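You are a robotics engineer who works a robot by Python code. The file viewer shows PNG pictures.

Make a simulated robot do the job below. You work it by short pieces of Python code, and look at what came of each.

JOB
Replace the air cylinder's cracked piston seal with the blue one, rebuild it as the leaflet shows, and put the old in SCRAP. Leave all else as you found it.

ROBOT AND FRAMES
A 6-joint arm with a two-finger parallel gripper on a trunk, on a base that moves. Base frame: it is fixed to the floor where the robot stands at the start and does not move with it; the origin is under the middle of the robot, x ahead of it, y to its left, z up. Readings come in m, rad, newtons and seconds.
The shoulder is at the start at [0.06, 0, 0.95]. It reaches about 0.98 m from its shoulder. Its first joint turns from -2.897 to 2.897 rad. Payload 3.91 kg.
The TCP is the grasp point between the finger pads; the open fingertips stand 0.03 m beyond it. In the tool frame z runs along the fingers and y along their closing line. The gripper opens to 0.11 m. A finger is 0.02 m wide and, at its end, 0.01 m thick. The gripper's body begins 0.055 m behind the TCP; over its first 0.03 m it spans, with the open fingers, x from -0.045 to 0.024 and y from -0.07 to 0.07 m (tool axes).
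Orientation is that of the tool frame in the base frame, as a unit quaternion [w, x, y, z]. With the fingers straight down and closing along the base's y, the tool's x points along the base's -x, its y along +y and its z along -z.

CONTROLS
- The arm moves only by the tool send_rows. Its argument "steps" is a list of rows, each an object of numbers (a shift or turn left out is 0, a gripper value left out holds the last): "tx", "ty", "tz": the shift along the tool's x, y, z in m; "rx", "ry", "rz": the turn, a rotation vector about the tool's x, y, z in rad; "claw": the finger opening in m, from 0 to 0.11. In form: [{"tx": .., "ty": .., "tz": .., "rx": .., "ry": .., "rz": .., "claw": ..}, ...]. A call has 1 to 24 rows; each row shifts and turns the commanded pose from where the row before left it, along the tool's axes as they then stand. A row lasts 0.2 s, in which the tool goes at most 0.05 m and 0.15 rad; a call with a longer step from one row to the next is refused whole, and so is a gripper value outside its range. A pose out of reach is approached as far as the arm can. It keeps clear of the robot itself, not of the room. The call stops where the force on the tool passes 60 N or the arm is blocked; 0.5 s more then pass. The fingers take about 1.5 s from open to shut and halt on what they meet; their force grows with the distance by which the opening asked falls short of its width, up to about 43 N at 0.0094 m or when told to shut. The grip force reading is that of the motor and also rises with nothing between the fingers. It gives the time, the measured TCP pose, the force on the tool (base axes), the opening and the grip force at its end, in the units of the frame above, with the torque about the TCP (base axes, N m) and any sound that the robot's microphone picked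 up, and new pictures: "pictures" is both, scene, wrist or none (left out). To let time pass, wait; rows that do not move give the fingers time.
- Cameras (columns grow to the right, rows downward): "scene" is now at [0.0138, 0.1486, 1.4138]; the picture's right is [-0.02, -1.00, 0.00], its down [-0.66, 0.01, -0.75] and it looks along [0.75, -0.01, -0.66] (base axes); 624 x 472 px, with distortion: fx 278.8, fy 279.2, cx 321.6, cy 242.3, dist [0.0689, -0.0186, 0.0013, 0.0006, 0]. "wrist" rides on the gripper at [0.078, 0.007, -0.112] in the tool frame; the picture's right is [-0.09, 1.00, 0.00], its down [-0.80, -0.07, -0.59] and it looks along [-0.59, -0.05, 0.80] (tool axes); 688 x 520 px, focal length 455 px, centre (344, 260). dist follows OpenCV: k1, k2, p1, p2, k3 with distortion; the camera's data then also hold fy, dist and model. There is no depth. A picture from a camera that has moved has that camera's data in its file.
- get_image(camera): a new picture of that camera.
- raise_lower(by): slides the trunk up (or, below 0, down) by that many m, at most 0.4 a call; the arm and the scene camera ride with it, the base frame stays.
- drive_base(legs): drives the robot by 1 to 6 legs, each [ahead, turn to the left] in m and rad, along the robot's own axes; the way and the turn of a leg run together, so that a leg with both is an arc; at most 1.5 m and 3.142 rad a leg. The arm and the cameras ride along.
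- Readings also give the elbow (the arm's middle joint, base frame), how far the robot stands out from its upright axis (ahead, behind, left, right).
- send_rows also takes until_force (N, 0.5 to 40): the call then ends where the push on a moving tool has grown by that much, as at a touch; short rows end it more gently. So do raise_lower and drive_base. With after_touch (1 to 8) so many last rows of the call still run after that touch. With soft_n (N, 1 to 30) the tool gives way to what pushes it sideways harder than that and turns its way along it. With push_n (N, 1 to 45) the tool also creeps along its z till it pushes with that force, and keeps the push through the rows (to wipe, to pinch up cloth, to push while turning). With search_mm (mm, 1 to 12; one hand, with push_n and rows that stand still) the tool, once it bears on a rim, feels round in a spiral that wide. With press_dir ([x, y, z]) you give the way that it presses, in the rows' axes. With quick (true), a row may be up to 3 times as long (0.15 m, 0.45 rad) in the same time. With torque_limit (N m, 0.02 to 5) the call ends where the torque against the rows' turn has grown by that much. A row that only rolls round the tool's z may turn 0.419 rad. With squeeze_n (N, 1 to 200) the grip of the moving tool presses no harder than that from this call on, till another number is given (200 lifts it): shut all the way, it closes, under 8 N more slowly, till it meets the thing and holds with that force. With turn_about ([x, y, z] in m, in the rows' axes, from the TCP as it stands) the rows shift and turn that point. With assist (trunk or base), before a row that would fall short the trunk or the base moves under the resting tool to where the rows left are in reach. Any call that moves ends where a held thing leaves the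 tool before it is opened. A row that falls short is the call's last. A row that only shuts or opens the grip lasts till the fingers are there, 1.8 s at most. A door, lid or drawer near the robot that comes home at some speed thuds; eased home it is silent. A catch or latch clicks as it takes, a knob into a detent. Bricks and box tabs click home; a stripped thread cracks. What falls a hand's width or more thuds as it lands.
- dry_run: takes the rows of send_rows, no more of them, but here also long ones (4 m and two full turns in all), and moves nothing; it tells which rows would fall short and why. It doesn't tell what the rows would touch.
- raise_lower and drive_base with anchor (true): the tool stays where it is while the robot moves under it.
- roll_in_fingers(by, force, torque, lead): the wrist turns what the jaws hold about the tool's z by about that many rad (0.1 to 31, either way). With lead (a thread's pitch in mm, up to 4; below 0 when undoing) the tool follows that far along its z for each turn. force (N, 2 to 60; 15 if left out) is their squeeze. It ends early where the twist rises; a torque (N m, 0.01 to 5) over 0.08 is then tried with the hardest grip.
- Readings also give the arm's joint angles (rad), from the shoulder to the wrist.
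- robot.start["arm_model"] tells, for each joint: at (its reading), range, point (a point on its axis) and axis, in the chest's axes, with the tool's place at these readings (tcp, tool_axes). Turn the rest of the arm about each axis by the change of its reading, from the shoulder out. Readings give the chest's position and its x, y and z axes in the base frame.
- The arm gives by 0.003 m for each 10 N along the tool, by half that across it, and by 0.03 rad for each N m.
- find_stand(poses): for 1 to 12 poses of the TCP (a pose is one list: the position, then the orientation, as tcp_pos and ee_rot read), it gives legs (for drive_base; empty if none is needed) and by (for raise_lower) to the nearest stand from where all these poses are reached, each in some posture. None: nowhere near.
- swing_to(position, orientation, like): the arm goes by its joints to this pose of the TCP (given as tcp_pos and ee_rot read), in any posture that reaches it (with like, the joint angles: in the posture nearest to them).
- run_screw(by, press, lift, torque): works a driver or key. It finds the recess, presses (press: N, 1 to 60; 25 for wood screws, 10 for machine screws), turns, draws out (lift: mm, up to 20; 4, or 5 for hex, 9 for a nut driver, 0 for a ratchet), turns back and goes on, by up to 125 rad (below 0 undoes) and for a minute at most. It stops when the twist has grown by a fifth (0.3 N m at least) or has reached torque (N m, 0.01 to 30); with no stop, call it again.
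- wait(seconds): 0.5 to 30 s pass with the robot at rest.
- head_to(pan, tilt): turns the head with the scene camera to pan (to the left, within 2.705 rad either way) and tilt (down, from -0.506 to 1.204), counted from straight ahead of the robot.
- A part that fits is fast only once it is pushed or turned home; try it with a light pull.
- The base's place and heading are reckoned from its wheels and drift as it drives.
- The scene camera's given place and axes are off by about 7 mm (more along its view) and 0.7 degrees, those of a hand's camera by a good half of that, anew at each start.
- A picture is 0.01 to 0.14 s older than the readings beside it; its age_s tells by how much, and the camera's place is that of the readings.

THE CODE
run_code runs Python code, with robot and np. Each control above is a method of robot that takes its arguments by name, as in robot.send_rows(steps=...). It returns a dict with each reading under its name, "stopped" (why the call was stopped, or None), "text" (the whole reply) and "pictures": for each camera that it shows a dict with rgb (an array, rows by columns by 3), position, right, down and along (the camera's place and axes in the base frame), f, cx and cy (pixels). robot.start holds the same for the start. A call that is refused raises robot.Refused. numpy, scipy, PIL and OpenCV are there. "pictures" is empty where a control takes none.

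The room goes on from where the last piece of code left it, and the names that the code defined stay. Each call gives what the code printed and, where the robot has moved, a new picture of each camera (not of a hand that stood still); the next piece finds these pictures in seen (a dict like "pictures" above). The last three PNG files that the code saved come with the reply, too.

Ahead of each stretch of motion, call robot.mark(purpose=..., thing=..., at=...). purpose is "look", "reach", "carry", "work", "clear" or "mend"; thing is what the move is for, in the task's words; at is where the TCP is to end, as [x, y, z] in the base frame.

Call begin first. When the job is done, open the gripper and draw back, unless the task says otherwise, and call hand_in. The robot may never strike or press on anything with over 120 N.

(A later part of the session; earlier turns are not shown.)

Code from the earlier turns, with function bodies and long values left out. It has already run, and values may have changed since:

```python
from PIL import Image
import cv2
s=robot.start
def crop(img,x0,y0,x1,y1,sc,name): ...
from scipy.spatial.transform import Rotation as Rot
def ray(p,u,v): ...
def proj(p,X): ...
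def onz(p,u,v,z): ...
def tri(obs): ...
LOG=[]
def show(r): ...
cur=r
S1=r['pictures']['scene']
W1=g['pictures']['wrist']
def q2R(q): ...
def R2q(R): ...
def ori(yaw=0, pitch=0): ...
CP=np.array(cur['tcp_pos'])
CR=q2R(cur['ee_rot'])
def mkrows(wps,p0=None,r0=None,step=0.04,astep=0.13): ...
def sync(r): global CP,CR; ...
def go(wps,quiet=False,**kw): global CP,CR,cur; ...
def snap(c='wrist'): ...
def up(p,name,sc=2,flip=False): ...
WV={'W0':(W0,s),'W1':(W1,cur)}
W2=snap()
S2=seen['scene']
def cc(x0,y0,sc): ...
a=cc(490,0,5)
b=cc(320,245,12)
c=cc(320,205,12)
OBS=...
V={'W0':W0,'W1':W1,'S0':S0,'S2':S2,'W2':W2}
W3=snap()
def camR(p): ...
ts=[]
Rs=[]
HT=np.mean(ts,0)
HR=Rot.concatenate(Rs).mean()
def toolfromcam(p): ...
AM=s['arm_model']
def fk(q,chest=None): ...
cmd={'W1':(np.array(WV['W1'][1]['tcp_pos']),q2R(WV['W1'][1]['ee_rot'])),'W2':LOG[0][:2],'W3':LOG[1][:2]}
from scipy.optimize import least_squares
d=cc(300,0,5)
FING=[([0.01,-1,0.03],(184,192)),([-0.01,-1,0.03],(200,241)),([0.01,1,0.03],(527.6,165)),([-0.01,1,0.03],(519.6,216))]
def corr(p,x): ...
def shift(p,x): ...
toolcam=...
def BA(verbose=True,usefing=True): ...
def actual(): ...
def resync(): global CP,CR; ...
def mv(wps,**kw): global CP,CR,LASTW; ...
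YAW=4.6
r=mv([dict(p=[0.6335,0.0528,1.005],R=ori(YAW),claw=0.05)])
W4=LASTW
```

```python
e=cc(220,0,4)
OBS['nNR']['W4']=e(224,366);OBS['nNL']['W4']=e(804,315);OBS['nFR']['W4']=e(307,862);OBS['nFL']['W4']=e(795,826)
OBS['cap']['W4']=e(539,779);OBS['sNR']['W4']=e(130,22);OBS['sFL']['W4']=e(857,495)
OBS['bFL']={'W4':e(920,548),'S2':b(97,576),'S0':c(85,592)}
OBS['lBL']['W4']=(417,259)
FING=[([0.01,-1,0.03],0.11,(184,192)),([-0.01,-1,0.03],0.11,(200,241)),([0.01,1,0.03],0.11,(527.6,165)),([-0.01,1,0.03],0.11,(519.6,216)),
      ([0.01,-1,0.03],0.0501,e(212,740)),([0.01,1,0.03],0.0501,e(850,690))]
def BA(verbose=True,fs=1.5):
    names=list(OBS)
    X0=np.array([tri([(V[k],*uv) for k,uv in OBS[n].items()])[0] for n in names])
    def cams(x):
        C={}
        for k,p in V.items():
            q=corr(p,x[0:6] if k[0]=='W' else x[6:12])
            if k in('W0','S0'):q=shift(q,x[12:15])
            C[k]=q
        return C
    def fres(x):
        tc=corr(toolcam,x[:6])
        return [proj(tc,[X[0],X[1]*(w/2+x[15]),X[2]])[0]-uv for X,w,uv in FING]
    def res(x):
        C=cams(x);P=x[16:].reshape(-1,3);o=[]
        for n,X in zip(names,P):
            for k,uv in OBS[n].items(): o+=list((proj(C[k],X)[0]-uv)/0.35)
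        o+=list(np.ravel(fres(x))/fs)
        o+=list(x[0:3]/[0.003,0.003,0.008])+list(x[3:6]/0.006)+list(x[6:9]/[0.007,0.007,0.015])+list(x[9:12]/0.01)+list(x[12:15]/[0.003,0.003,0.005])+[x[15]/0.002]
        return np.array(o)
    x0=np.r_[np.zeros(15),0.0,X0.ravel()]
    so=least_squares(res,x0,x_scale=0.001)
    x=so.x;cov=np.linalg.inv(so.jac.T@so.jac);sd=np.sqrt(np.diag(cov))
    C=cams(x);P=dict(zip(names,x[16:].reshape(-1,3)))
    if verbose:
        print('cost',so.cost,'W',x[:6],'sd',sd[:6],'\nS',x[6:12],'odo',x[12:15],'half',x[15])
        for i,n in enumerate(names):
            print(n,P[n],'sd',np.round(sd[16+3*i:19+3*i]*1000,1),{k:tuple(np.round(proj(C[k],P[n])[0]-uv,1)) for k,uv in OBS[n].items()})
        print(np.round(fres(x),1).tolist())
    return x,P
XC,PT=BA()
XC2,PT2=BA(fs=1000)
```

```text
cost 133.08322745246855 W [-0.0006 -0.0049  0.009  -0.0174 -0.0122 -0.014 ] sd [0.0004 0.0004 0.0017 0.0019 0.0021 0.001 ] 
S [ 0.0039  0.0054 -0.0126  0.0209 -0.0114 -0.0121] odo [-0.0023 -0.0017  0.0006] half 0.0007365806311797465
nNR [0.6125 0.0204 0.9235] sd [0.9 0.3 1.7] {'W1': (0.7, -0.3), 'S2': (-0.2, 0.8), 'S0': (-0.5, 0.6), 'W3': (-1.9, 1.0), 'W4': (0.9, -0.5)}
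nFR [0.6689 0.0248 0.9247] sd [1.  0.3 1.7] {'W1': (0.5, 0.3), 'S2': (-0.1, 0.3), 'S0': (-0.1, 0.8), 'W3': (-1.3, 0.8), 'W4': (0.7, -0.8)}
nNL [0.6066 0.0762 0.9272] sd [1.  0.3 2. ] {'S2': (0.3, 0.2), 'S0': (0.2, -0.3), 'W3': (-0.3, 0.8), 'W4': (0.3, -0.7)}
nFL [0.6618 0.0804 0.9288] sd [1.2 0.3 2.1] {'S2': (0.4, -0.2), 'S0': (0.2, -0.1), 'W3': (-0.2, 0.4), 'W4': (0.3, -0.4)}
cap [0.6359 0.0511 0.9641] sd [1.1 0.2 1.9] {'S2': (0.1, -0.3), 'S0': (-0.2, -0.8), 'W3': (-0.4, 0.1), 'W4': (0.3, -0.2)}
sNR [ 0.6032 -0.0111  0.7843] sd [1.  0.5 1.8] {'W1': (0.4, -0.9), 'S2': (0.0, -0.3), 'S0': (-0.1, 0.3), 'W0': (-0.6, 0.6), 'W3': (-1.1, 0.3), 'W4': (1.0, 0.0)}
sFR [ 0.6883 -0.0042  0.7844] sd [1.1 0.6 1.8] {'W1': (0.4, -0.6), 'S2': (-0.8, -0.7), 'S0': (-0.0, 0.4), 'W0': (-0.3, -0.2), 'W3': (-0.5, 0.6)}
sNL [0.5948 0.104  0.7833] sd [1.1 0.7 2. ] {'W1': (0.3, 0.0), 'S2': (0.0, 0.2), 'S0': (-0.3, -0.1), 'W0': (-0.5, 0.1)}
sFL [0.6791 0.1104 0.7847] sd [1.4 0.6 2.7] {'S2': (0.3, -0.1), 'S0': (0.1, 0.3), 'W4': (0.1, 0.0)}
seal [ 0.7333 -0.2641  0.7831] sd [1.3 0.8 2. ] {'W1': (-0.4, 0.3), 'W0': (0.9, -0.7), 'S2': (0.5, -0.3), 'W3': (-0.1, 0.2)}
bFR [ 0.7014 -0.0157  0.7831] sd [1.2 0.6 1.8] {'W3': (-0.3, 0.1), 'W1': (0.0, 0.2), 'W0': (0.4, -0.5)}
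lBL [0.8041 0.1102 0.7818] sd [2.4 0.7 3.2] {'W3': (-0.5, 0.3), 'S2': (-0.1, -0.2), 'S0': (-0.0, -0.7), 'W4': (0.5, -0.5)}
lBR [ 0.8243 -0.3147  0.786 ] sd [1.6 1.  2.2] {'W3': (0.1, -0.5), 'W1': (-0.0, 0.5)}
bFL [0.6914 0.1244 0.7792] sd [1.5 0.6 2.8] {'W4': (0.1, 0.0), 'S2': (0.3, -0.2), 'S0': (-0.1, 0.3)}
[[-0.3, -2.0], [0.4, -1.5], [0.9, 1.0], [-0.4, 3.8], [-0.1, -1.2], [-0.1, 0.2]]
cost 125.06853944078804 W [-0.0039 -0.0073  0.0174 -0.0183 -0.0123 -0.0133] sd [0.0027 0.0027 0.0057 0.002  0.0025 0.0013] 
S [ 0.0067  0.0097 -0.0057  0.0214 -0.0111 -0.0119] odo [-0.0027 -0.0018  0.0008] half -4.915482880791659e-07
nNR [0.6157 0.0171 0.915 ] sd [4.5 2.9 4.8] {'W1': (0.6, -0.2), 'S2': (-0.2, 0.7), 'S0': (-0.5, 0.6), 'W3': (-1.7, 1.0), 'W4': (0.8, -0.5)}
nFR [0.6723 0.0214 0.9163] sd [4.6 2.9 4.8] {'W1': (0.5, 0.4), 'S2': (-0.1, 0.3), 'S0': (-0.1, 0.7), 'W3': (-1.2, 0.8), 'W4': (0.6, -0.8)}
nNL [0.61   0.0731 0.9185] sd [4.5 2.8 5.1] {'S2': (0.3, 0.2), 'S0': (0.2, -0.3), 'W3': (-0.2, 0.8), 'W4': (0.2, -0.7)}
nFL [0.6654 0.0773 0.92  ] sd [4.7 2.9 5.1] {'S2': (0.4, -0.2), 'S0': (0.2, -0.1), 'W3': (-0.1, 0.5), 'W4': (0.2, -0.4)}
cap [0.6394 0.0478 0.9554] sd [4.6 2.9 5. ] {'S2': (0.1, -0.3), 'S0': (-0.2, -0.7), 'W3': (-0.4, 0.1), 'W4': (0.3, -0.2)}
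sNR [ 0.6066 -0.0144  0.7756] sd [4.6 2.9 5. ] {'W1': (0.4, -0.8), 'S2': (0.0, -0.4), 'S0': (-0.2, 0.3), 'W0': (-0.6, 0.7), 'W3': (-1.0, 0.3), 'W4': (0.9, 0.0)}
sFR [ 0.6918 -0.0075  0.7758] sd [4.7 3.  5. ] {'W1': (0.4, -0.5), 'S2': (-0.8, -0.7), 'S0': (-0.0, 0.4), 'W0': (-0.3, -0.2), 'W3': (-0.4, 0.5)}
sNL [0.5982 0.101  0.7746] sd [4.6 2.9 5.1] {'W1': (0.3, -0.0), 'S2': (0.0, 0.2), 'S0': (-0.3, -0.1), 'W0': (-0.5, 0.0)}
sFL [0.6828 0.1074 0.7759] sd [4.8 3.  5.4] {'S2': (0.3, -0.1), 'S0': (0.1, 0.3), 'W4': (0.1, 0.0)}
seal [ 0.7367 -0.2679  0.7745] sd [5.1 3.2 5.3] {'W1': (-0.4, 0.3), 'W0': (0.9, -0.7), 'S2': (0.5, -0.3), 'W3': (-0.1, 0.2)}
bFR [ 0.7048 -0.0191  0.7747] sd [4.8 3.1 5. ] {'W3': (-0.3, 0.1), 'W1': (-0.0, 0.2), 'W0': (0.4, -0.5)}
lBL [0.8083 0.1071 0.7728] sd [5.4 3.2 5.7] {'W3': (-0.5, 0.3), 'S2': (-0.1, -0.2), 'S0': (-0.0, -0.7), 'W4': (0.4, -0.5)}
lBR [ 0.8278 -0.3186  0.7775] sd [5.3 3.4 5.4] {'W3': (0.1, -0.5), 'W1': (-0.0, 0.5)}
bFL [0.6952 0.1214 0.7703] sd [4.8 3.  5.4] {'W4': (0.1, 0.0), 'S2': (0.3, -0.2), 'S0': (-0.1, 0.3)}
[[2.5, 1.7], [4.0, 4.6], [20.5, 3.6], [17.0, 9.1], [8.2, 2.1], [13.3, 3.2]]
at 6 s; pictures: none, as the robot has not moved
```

```python
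# rebuild dead-reckoned chain
t3,R3=toolfromcam(W3)
p2,R2=LOG[1][:2];p3,Rp3=LOG[2][:2]
DR={'W1':cmd['W1'],'W2':LOG[0][:2],'W3':(p2,R2),'W4':(p2+(R2*R3.inv()).apply(p3-t3),R2*R3.inv()*Rp3)}
for k in DR:
    t,R=toolfromcam(V[k]);r=WV[k][1]
    print(k,'cam-DR',(t-DR[k][0])*1000,(R*DR[k][1].inv()).as_rotvec(),'read-DR',(r['tcp_pos']-DR[k][0])*1000,(q2R(r['ee_rot'])*DR[k][1].inv()).as_rotvec())
def camfrom(t,R,img=None):
    M=(R*HR).as_matrix()
    return dict(position=t+R.apply(HT),right=M[:,0],down=M[:,1],along=M[:,2],f=454.8,cx=344.,cy=260.,rgb=img)
Vg=dict(V)
for k in DR: V[k]=camfrom(*DR[k],Vg[k]['rgb'])
print('with DR');XC,PT=BA()
for k in DR:
    r=WV[k][1];V[k]=camfrom(np.array(r['tcp_pos']),q2R(r['ee_rot']),Vg[k]['rgb'])
print('with readings');XC,PT=BA()
V=dict(Vg)
```

```text
W1 cam-DR [ 0.4312 -1.6923 -0.0177] [-0.0002  0.0006 -0.0025] read-DR [0. 0. 0.] [0. 0. 0.]
W2 cam-DR [-1.3035  0.8957  1.58  ] [-0.0018  0.0027  0.0011] read-DR [-1.1  0.7  0.7] [-0.0006  0.0033 -0.0018]
W3 cam-DR [-1.5552  1.0664  0.0683] [-0.0068  0.0009 -0.0031] read-DR [-0.9  0.9  1.1] [-0.008  -0.0003 -0.0038]
W4 cam-DR [-0.5717 -1.6747 -1.4057] [ 0.001  -0.0023 -0.0029] read-DR [-0.5826 -0.7694 -0.9912] [ 0.0014 -0.0028 -0.0033]
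with DR
cost 67.83945955643767 W [-0.0022 -0.002   0.0067 -0.0007 -0.0045  0.0025] sd [0.0004 0.0005 0.0018 0.002  0.0021 0.001 ] 
S [ 0.0001  0.003  -0.0068  0.0198 -0.0055  0.006 ] odo [-0.0002  0.0024  0.0001] half 0.001513099804749411
nNR [0.6099 0.0227 0.9296] sd [0.9 0.3 1.8] {'W1': (-0.2, 0.3), 'S2': (0.2, -0.2), 'S0': (0.3, -0.4), 'W3': (0.5, 0.1), 'W4': (-0.2, -0.4)}
nFR [0.6657 0.0266 0.93  ] sd [1.  0.3 1.8] {'W1': (-0.2, 0.1), 'S2': (0.0, -0.4), 'S0': (0.4, 0.0), 'W3': (0.7, 0.4), 'W4': (-0.4, -0.5)}
nNL [0.6067 0.079  0.9271] sd [1.  0.3 2.1] {'S2': (-0.1, 0.7), 'S0': (0.3, 0.3), 'W3': (0.7, 0.2), 'W4': (-0.6, -0.0)}
nFL [0.6631 0.0829 0.9279] sd [1.2 0.4 2.1] {'S2': (-0.3, 0.1), 'S0': (0.1, 0.3), 'W3': (0.5, 0.3), 'W4': (-0.5, -0.2)}
cap [0.6384 0.0527 0.9613] sd [1.1 0.2 2. ] {'S2': (-0.3, -0.0), 'S0': (-0.0, -0.3), 'W3': (0.1, 0.4), 'W4': (-0.1, -0.4)}
sNR [ 0.5984 -0.006   0.791 ] sd [1.  0.5 1.9] {'W1': (0.2, -0.5), 'S2': (0.2, -0.3), 'S0': (0.3, 0.2), 'W0': (-0.5, 0.7), 'W3': (-0.8, -0.8), 'W4': (1.0, 0.6)}
sFR [0.6829 0.0002 0.7899] sd [1.1 0.6 1.9] {'W1': (0.1, -0.4), 'S2': (-1.1, -0.5), 'S0': (0.1, 0.4), 'W0': (-0.1, 0.1), 'W3': (-0.3, 0.2)}
sNL [0.5903 0.1076 0.7933] sd [1.1 0.7 2.1] {'W1': (-0.1, 0.1), 'S2': (0.1, 0.4), 'S0': (0.1, -0.3), 'W0': (0.3, -0.0)}
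sFL [0.6729 0.1133 0.7948] sd [1.3 0.5 2.7] {'S2': (0.1, 0.1), 'S0': (0.2, 0.1), 'W4': (0.1, 0.0)}
seal [ 0.7275 -0.2587  0.7801] sd [1.3 0.8 2. ] {'W1': (0.1, -0.1), 'W0': (0.5, -0.8), 'S2': (-0.1, 0.0), 'W3': (-0.5, 0.7)}
bFR [ 0.6959 -0.0112  0.788 ] sd [1.2 0.6 2. ] {'W3': (-0.2, -0.1), 'W1': (-0.3, 0.2), 'W0': (0.6, -0.2)}
lBL [0.7955 0.1119 0.7907] sd [2.3 0.7 3.2] {'W3': (-0.3, -0.5), 'S2': (-0.6, 0.1), 'S0': (-0.1, -0.6), 'W4': (0.0, 0.4)}
lBR [ 0.8197 -0.3113  0.7782] sd [1.6 1.  2.3] {'W3': (-0.0, 0.3), 'W1': (0.0, -0.3)}
bFL [0.6847 0.1268 0.79  ] sd [1.4 0.6 2.8] {'W4': (0.0, 0.0), 'S2': (0.1, -0.1), 'S0': (0.0, 0.2)}
[[0.2, 0.7], [0.9, 0.8], [-0.5, -1.5], [-0.8, 0.8], [-0.8, 0.2], [0.8, -1.0]]
with readings
cost 32.14629703597501 W [-0.0024 -0.0018  0.0078  0.0015 -0.0033  0.001 ] sd [0.0004 0.0004 0.0018 0.0019 0.0021 0.001 ] 
S [ 0.0006  0.0013 -0.0044  0.0168 -0.0046  0.0041] odo [0.0014 0.0004 0.0029] half 0.001187360644103142
nNR [0.6095 0.0224 0.9292] sd [0.9 0.3 1.7] {'W1': (0.0, 0.1), 'S2': (0.0, 0.1), 'S0': (0.1, -0.0), 'W3': (-0.1, 0.1), 'W4': (0.1, -0.2)}
nFR [0.665  0.0262 0.9297] sd [1.  0.3 1.7] {'W1': (-0.0, -0.0), 'S2': (-0.1, -0.1), 'S0': (0.3, 0.3), 'W3': (0.2, -0.1), 'W4': (-0.1, 0.1)}
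nNL [0.6055 0.0779 0.9296] sd [1.  0.3 2. ] {'S2': (0.1, 0.4), 'S0': (0.4, -0.1), 'W3': (0.1, 0.2), 'W4': (-0.0, -0.1)}
nFL [0.6612 0.0818 0.9297] sd [1.2 0.4 2.1] {'S2': (-0.1, 0.0), 'S0': (0.2, 0.2), 'W3': (0.0, -0.1), 'W4': (-0.0, 0.1)}
cap [0.6364 0.0521 0.9637] sd [1.1 0.2 1.9] {'S2': (-0.2, -0.2), 'S0': (0.1, -0.5), 'W3': (-0.5, -0.4), 'W4': (0.4, 0.3)}
sNR [ 0.5979 -0.0065  0.7916] sd [1.  0.5 1.8] {'W1': (0.1, -0.3), 'S2': (-0.0, -0.2), 'S0': (0.2, 0.4), 'W0': (-0.2, 0.3), 'W3': (0.0, -0.2), 'W4': (0.0, 0.3)}
sFR [ 0.6812 -0.0008  0.792 ] sd [1.1 0.6 1.8] {'W1': (0.1, -0.4), 'S2': (-0.9, -0.6), 'S0': (0.3, 0.4), 'W0': (-0.2, 0.2), 'W3': (-0.1, 0.1)}
sNL [0.5893 0.1059 0.7948] sd [1.  0.7 2. ] {'W1': (-0.3, 0.1), 'S2': (0.2, 0.4), 'S0': (0.2, -0.3), 'W0': (0.5, -0.1)}
sFL [0.6721 0.1122 0.7956] sd [1.3 0.5 2.6] {'S2': (0.0, -0.0), 'S0': (0.2, 0.1), 'W4': (0.0, 0.0)}
seal [ 0.7235 -0.2563  0.7863] sd [1.3 0.8 2. ] {'W1': (-0.1, -0.0), 'W0': (0.1, -0.1), 'S2': (0.0, -0.3), 'W3': (0.0, -0.0)}
bFR [ 0.6939 -0.0122  0.7904] sd [1.1 0.6 1.8] {'W3': (-0.0, -0.3), 'W1': (-0.3, 0.3), 'W0': (0.4, -0.0)}
lBL [0.7952 0.1108 0.7896] sd [2.3 0.7 3.1] {'W3': (0.1, -0.4), 'S2': (-0.7, 0.2), 'S0': (-0.1, -0.5), 'W4': (-0.3, 0.3)}
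lBR [ 0.8126 -0.3066  0.7873] sd [1.5 1.  2.2] {'W3': (0.0, -0.3), 'W1': (-0.0, 0.4)}
bFL [0.6839 0.1257 0.7906] sd [1.4 0.6 2.7] {'W4': (0.0, -0.0), 'S2': (0.1, -0.1), 'S0': (-0.0, 0.1)}
[[-0.1, 0.4], [0.6, 0.9], [-0.2, -1.4], [-0.6, 1.3], [-0.4, -0.1], [0.4, -1.0]]
at 6 s; pictures: none, as the robot has not moved
```

```python
def wcam(r,img): return corr(camfrom(np.array(r['tcp_pos']),q2R(r['ee_rot']),img),XC[:6])
def scam(p): return corr(p,XC[6:12])
for k in DR:
    r=WV[k][1];V[k]=camfrom(np.array(r['tcp_pos']),q2R(r['ee_rot']),Vg[k]['rgb'])
C={k:(corr(V[k],XC[:6]) if k[0]=='W' else scam(V[k])) for k in V}
AX=np.array([0.6353,0.0521]);YAW=4.0
def L(x,y,z):
    c,s_=np.cos(np.radians(YAW)),np.sin(np.radians(YAW));return np.array([AX[0]+c*x-s_*y,AX[1]+s_*x+c*y,z])
def circ(c,r,n=48,R=None):
    a=np.linspace(0,2*np.pi,n+1);P=np.stack([r*np.cos(a),r*np.sin(a),0*a],1)
    if R is not None:P=R.apply(P)
    return P+np.array(c)
def sq(h,z,hy=None):
    hy=hy or h;return np.array([L(h,hy,z),L(h,-hy,z),L(-h,-hy,z),L(-h,hy,z),L(h,hy,z)])
def overlay(cam,curves,box,sc,name,col=(255,0,0),dots=False):
    x0,y0,x1,y1=box
    im=np.array(Image.fromarray(cam['rgb'][y0:y1,x0:x1]).resize((int((x1-x0)*sc),int((y1-y0)*sc)),Image.BICUBIC))
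    for cv_ in curves:
        uv=(proj(cam,cv_)-[x0,y0])*sc-0.5
        if dots or len(uv)==1:
            for q in uv: cv2.circle(im,(int(round(q[0])),int(round(q[1]))),1,col,-1)
        else: cv2.polylines(im,[np.round(uv*16).astype(np.int32)],False,col,1,cv2.LINE_AA,4)
    Image.fromarray(im).save(name)
# head corners
print('head NR top',tri([(C['W1'],*a(697,483)),(C['W4'],*e(155,222)),(C['W3'],*d(236,281)),(C['S2'],*b(692,515))]))
print('head NR bot',tri([(C['W1'],*a(637,438)),(C['W4'],*e(177,192)),(C['W3'],*d(236,245))]))
print('block NR top',tri([(C['W1'],*a(375,280)),(C['W4'],*e(252,70)),(C['W3'],*d(240,113))]))
print('block NL top',tri([(C['W1'],*a(893,200)),(C['W4'],*e(750,18)),(C['W3'],*d(780,58))]))
cur_=[]
for sx in(-1,1):
    for sy in(-1,1):
        cur_+=[circ(L(sx*.028,sy*.028,0.9296),0.0115),circ(L(sx*.028,sy*.028,0.9296),0.0033),circ(L(sx*.028,sy*.028,0.9216),0.012),circ(L(sx*.028,sy*.028,0.909),0.008)]
cur_+=[circ(L(0,0,0.9637),0.0082),circ(L(0,0,0.960),0.011),circ(L(0,0,0.941),0.011),circ(L(0,0,0.919),0.013),circ(L(0,0,0.909),0.013),circ(L(0,0,0.919),0.006),sq(0.036,0.909),sq(0.036,0.895),circ(L(0,0,0.811),0.026),sq(.036,0.811)]
overlay(C['W4'],cur_,(220,0,480,260),4,'a.png')
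overlay(C['W1'],cur_,(490,0,688,240),5,'b.png')
overlay(C['S2'],cur_,(320,245,400,335),12,'c.png')
```

```text
head NR top (array([0.6018, 0.0132, 0.9068]), [array([-0. , -1.2]), array([-0.5,  1. ]), array([-0.,  0.]), array([-0.1, -0.1])])
head NR bot (array([0.6016, 0.0135, 0.8917]), [array([-0.1, -0.1]), array([-0.6, -0.1]), array([0.5, 0.3])])
block NR top (array([0.6016, 0.0136, 0.8107]), [array([-0.1, -0. ]), array([-0.3, -0.4]), array([0.3, 0.4])])
block NL top (array([0.5964, 0.0859, 0.8119]), [array([ 0.3, -0.7]), array([-0.3,  0.9]), array([0.1, 0. ])])
at 6 s; pictures: a.png, b.png, c.png
```

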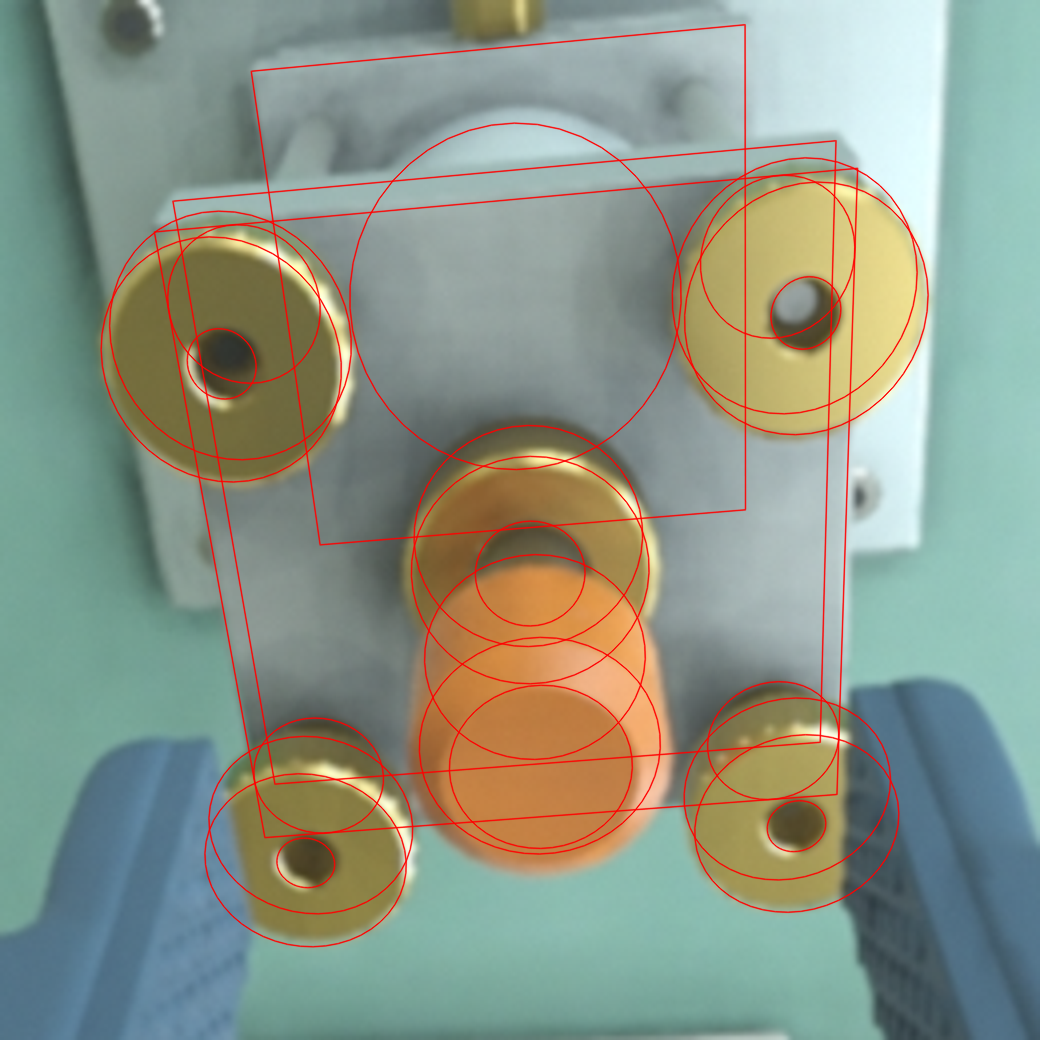

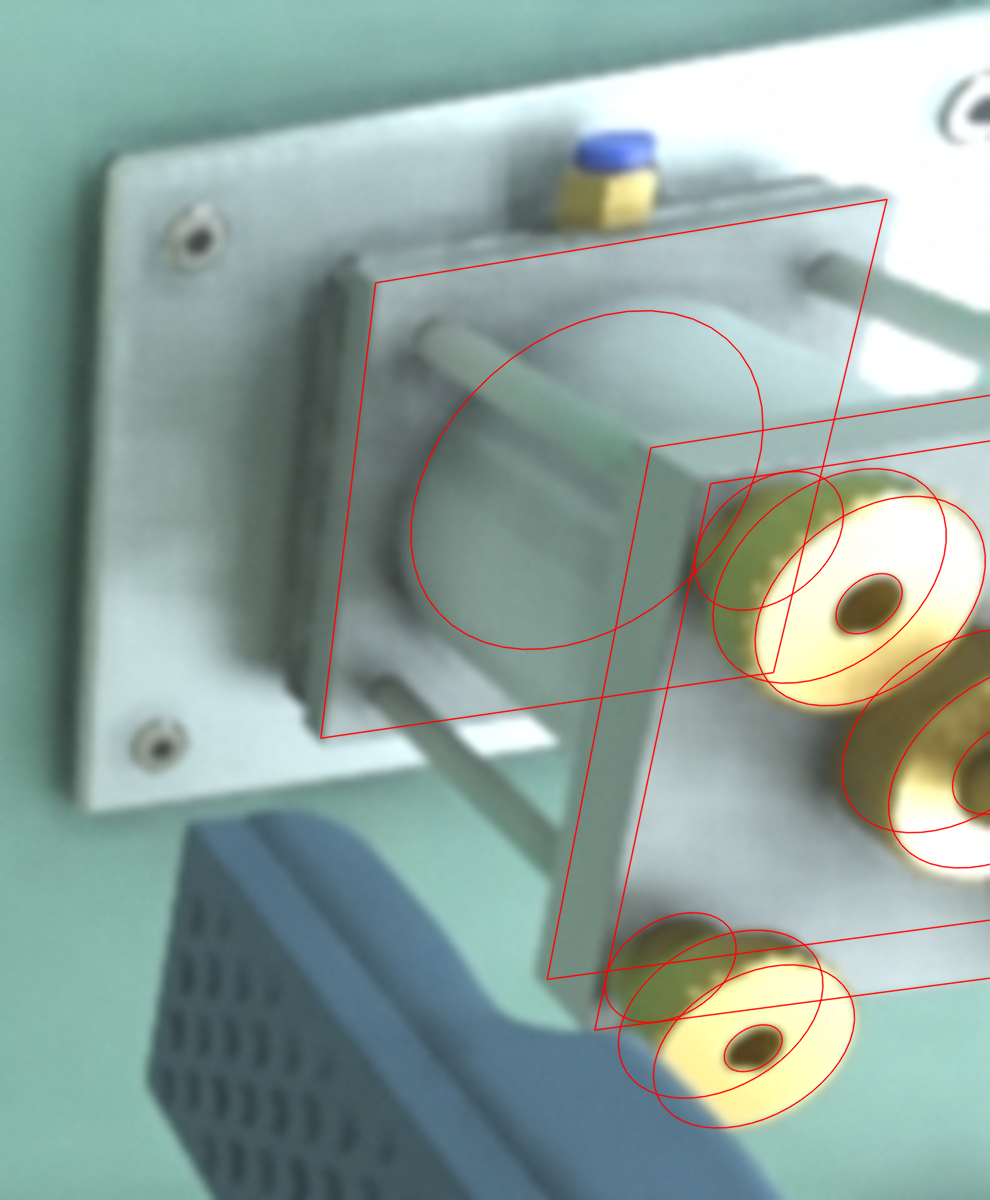

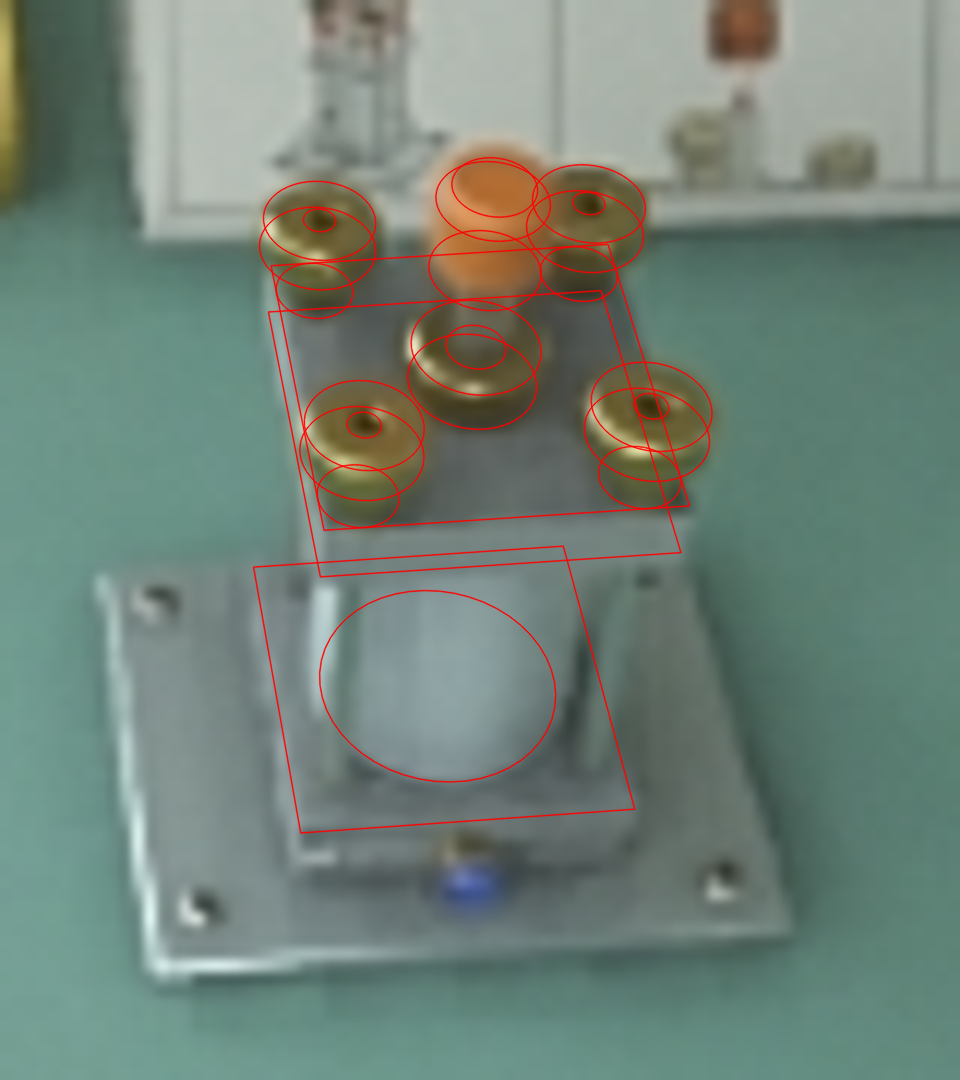

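```python
CP=DR['W4'][0]+[-0.00065,0.0002,0.0002];CR=Rot.from_rotvec([-0.0015,0,-0.002])*DR['W4'][1]
KNOWN=('time','tcp_pos','ee_rot','ft_force','moment','width','finger_force','joint angles','elbow','trunk travel','robot x','stands out','chest','head pan','joints allow')
def rep(r,tp=None,tR=None):
    t=np.array(r['tcp_pos']);R=q2R(r['ee_rot'])
    z=R.apply([0,0,1]);y=R.apply([0,1,0])
    print('stop:',r['stopped'],'| t',r['time'],'F',r['ft_force'],'M',r['moment'],'w',r['width'],'ff',r['finger_force'])
    print('   at',t,'z-axis',np.round(z,3),'yaw %.1f'%np.degrees(np.arctan2(-y[0],y[1])),'q',r['joint angles'], '' if tp is None else 'err mm %s rot %s'%(np.round((t-tp)*1000,1),np.round((R*tR.inv()).as_rotvec(),3)))
    for l in r['text'].split('\n'):
        if not l.startswith(KNOWN): print('   >',l)
def mv(wps,**kw):
    r=go(wps,quiet=True,**kw);rep(r,LOG[-1][0],LOG[-1][1]);return r
def grip(w,**kw):
    global cur
    r=robot.send_rows(steps=[dict(claw=w)],**kw);cur=r;rep(r,CP,CR);return r
def wv(name=None):
    p=snap();c_=wcam(cur,p['rgb'])
    if name: C[name]=c_;WV[name]=(p,cur)
    return c_
RV=ori(YAW)
r=mv([dict(p=[0.6358,0.0521,0.978],R=RV,claw=0.04,step=0.015)])
r=grip(0.0,squeeze_n=25)
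c5=wv('W5')
crop(c5['rgb'],220,60,480,320,4,'a.png')
```

```text
stop: None | t 6.9 F [-0.4, -0.2, 0.6] M [-0.02, 0.02, -0.01] w 0.04 ff 0.1
   at [0.6361 0.0527 0.978 ] z-axis [ 0.002  0.    -1.   ] yaw 3.9 q [-0.124, 0.112, 0.0, 2.005, -0.002, 1.021, 0.056] err mm [0.3 0.6 0. ] rot [ 0.    -0.002 -0.002]
stop: None | t 8.0 F [0.1, 0.2, 0.9] M [0.02, 0.01, -0.04] w 0.0234 ff 23.5
   at [0.6361 0.0527 0.9775] z-axis [ 0.002  0.    -1.   ] yaw 3.9 q [-0.124, 0.113, 0.0, 2.007, 0.0, 1.021, 0.054] err mm [ 0.3  0.6 -0.5] rot [ 0.    -0.002 -0.002]
   > mean force: [0.06, -0.08, 0.27]
at 8 s; pictures: scene, wrist, a.png
```

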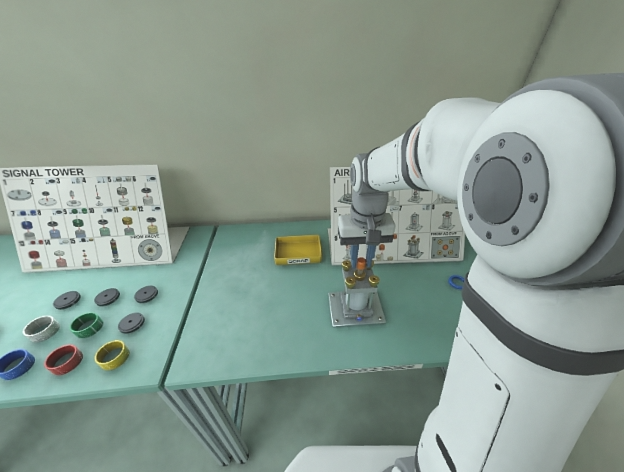

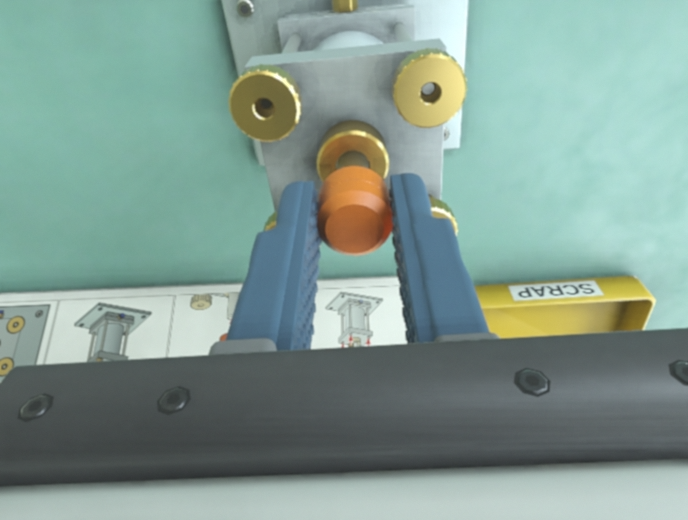

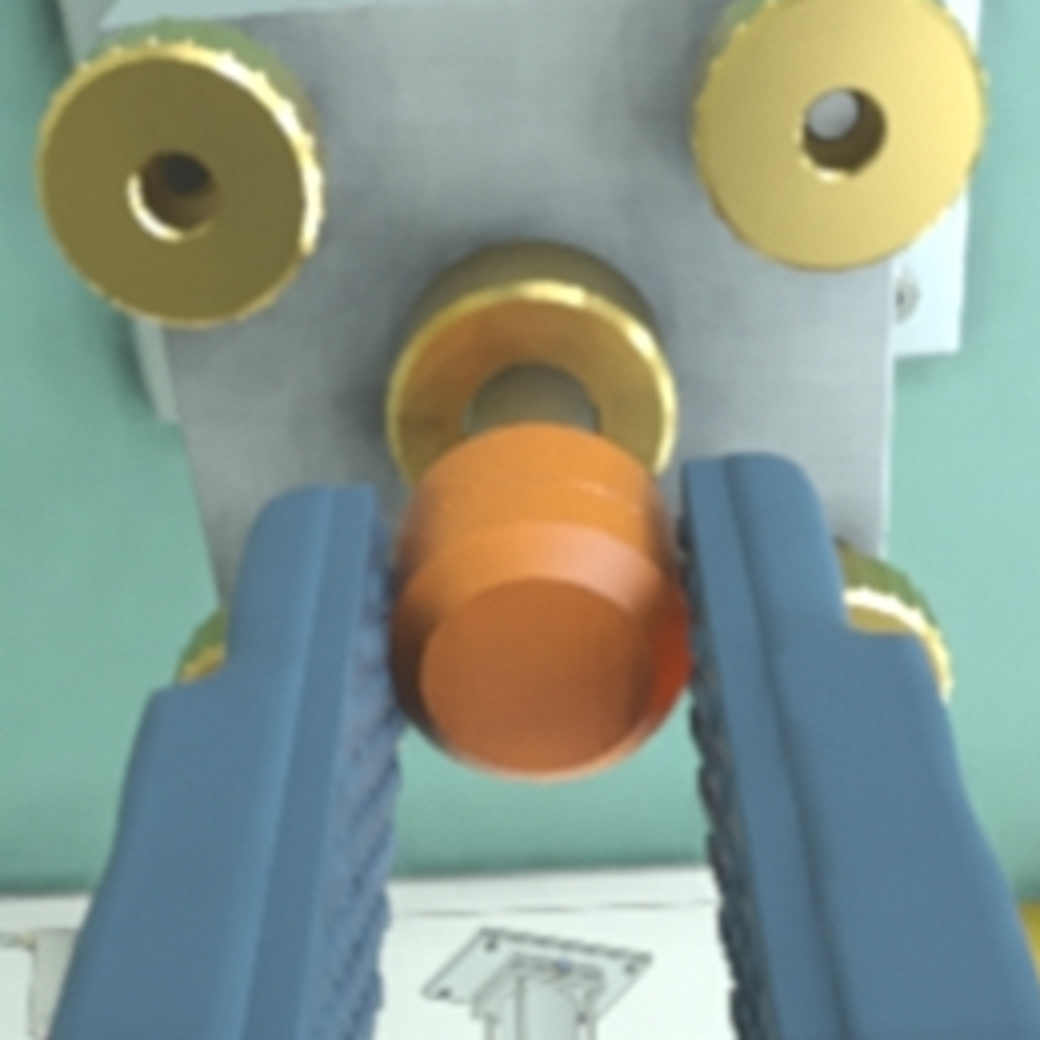

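```python
robot.mark(purpose='work',thing='orange rod cap',at=[0.6358,0.0521,1.005])
r=mv([dict(p=[0.6358,0.0521,1.005],R=RV,step=0.005)],until_force=25)
c6=wv('W6')
crop(c6['rgb'],220,20,480,280,4,'a.png')
crop(snap('scene')['rgb'],320,225,400,315,12,'b.png')
```

```text
stop: None | t 9.6 F [0.2, 0.5, -3.6] M [0.02, 0.02, 0.0] w 0.0234 ff 23.4
   at [0.6363 0.0524 1.0059] z-axis [ 0.002  0.    -1.   ] yaw 3.9 q [-0.124, 0.084, 0.0, 1.958, -0.002, 1.096, 0.056] err mm [0.5 0.3 0.9] rot [ 0.    -0.002 -0.002]
at 10 s; pictures: scene, wrist, a.png, b.png
```

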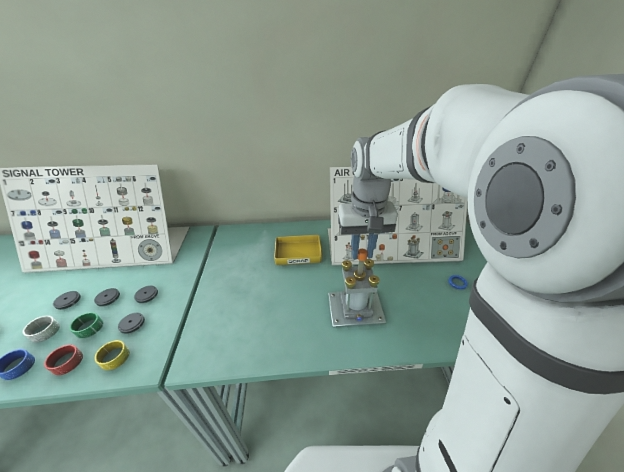

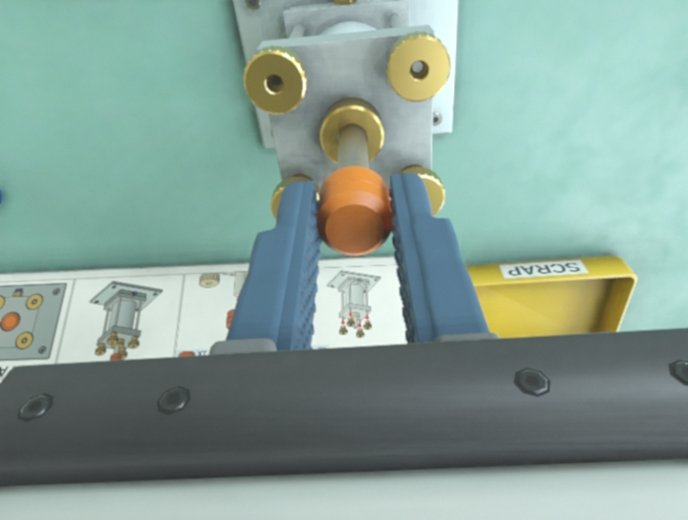

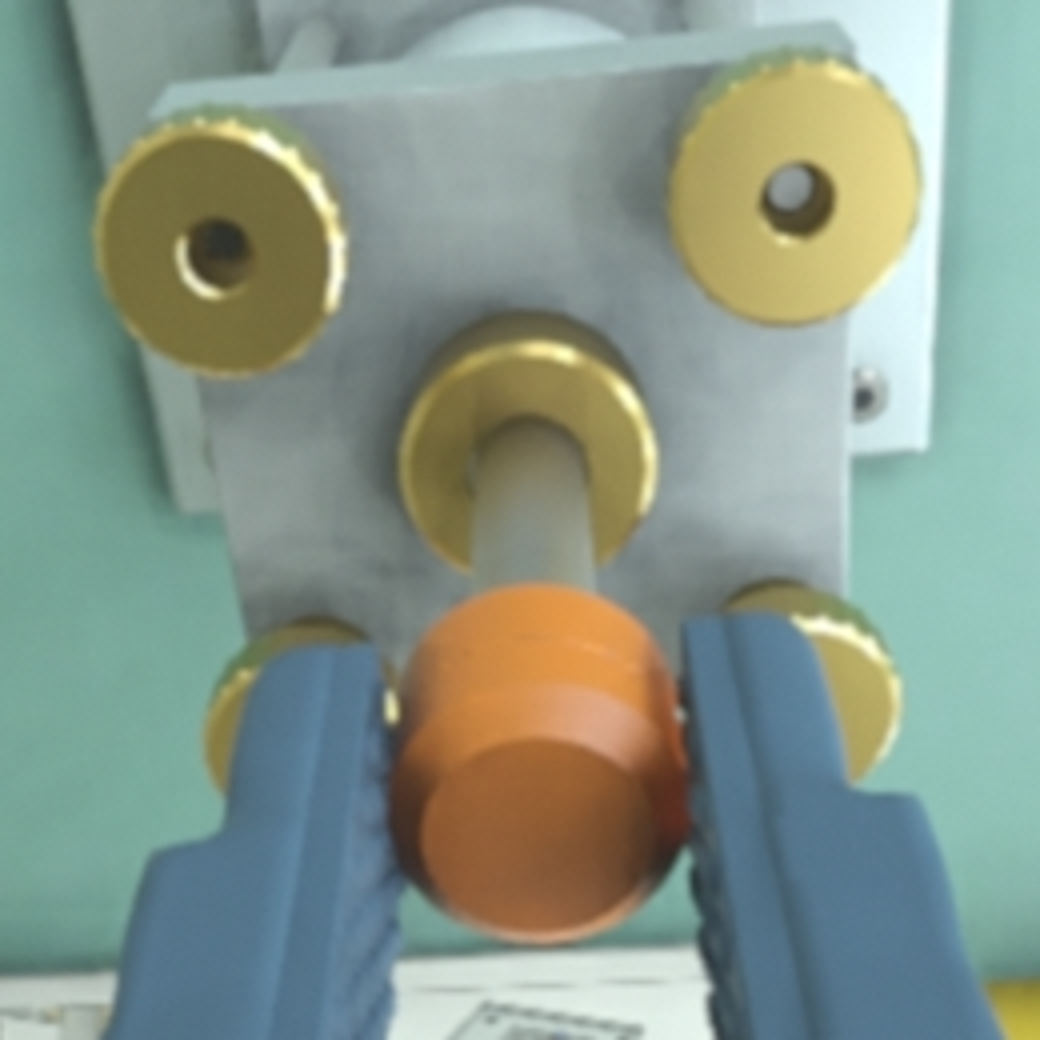

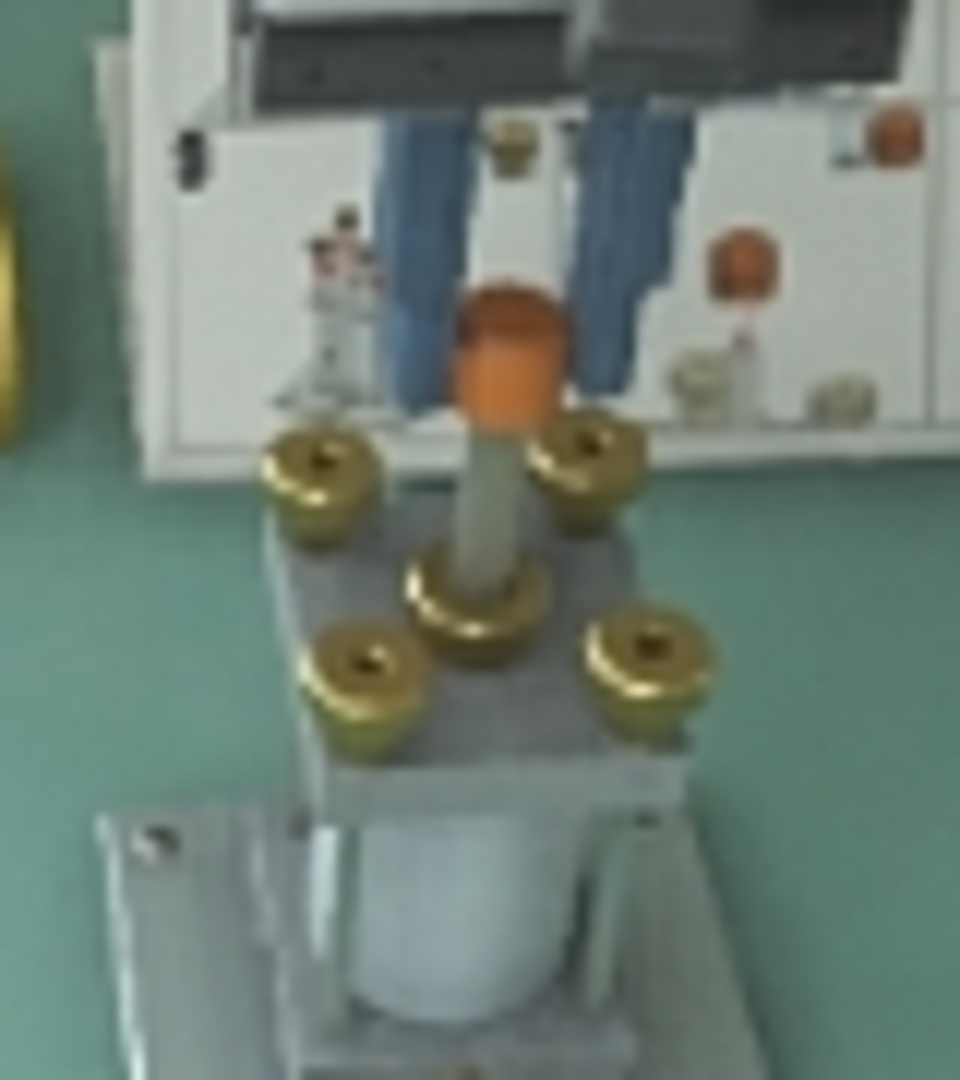

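```python
F=W3['rgb'][::-1,::-1]
crop(F,225,170,455,275,6,'a.png')
F=W2['rgb'][::-1,::-1]
crop(F,225,420,360,520,8,'b.png')
F=W1['rgb'][::-1,::-1]
crop(F,120,170,400,270,5,'c.png')
r=robot.wait(seconds=0.5);rep(r)
```

```text
stop: None | t 10.1 F [0.1, -0.4, -3.0] M [0.03, -0.02, -0.02] w 0.0234 ff 23.4
   at [0.6363 0.0524 1.0055] z-axis [ 0.002  0.    -1.   ] yaw 3.9 q [-0.124, 0.084, 0.0, 1.96, -0.002, 1.096, 0.056] 
   > mean force: [0.01, -0.16, -3.8]
at 10 s; pictures: scene, wrist, a.png, b.png, c.png
```

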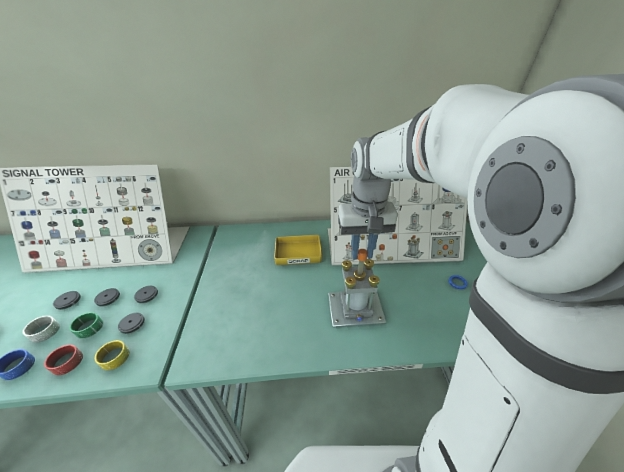

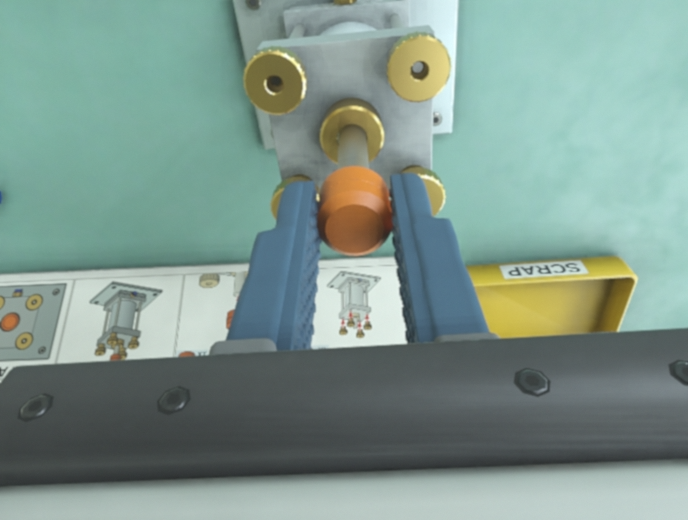

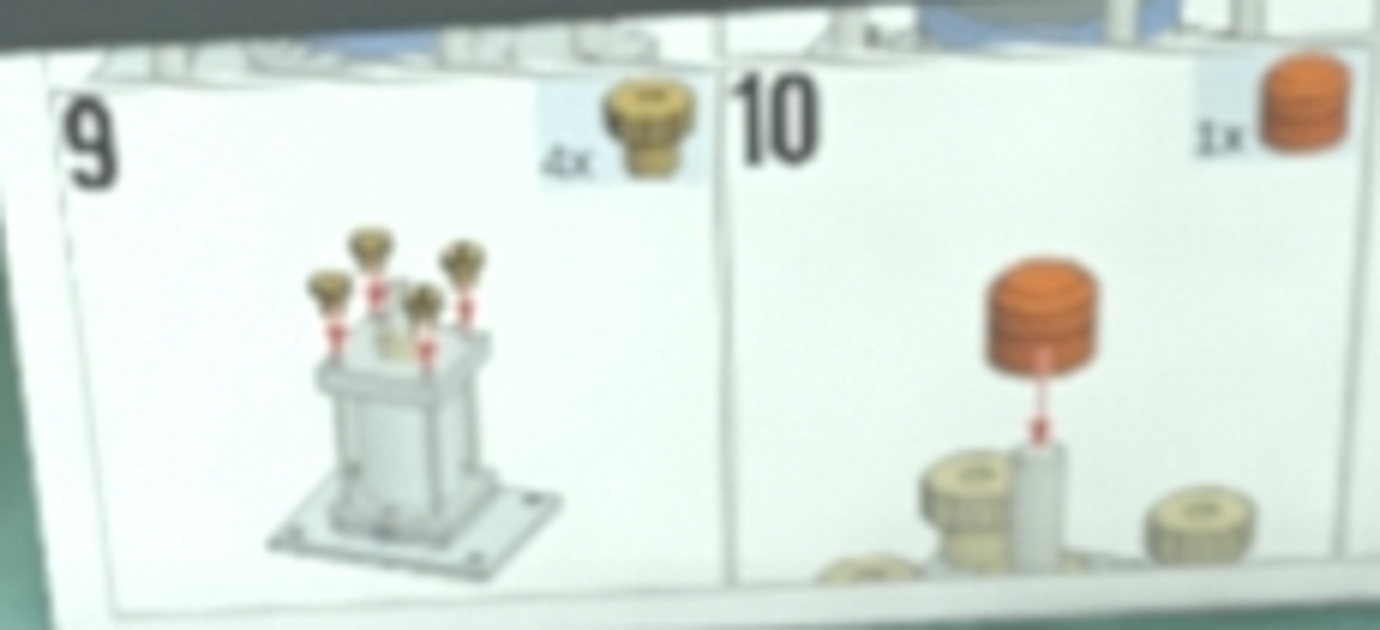

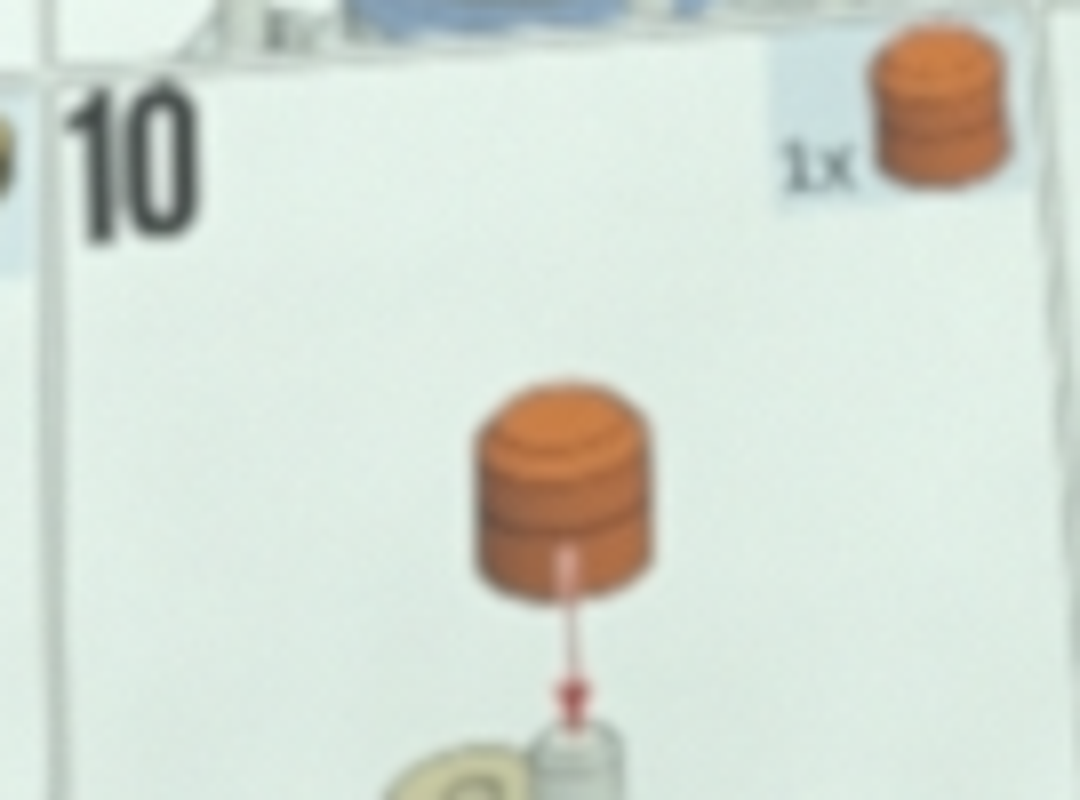

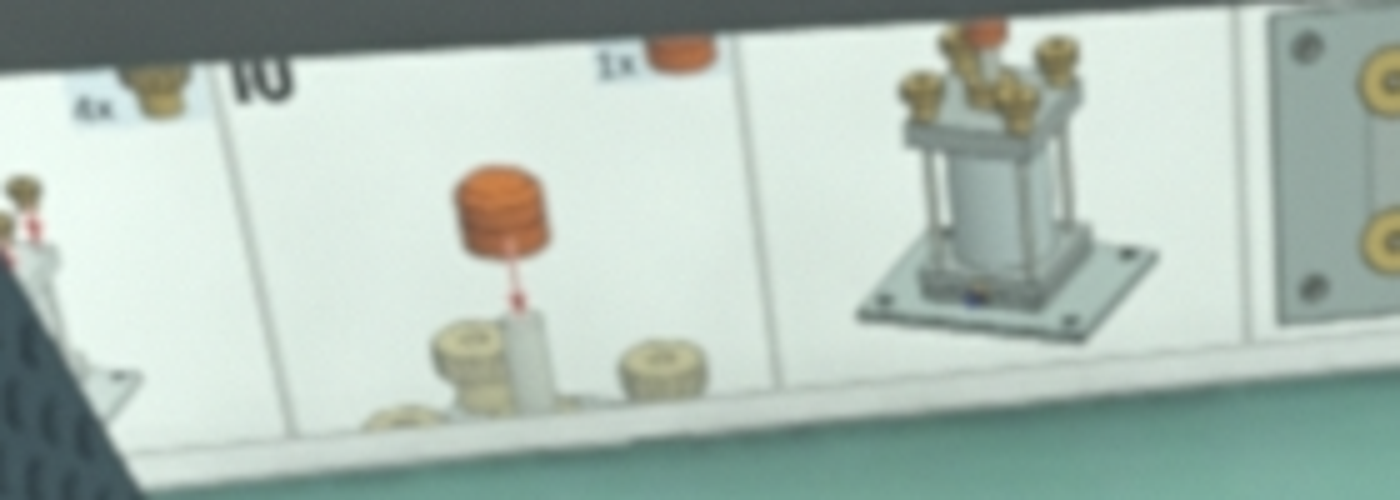

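```python
robot.mark(purpose='work',thing='orange rod cap',at=[0.6358,0.0521,1.045])
r=mv([dict(p=[0.6358,0.0521,1.045],R=RV,step=0.004)],until_force=22)
c7=wv('W7')
crop(c7['rgb'],220,0,480,260,4,'a.png')
crop(snap('scene')['rgb'],320,215,400,305,12,'b.png')
```

```text
stop: None | t 12.5 F [-0.9, 0.3, -0.3] M [0.0, 0.02, -0.02] w 0.0234 ff 23.7
   at [0.6355 0.053  1.0457] z-axis [ 0.002  0.    -1.   ] yaw 3.9 q [-0.124, 0.049, 0.0, 1.887, -0.002, 1.204, 0.054] err mm [-0.3  0.9  0.7] rot [ 0.    -0.002 -0.002]
   > heard: pop
at 13 s; pictures: scene, wrist, a.png, b.png
```

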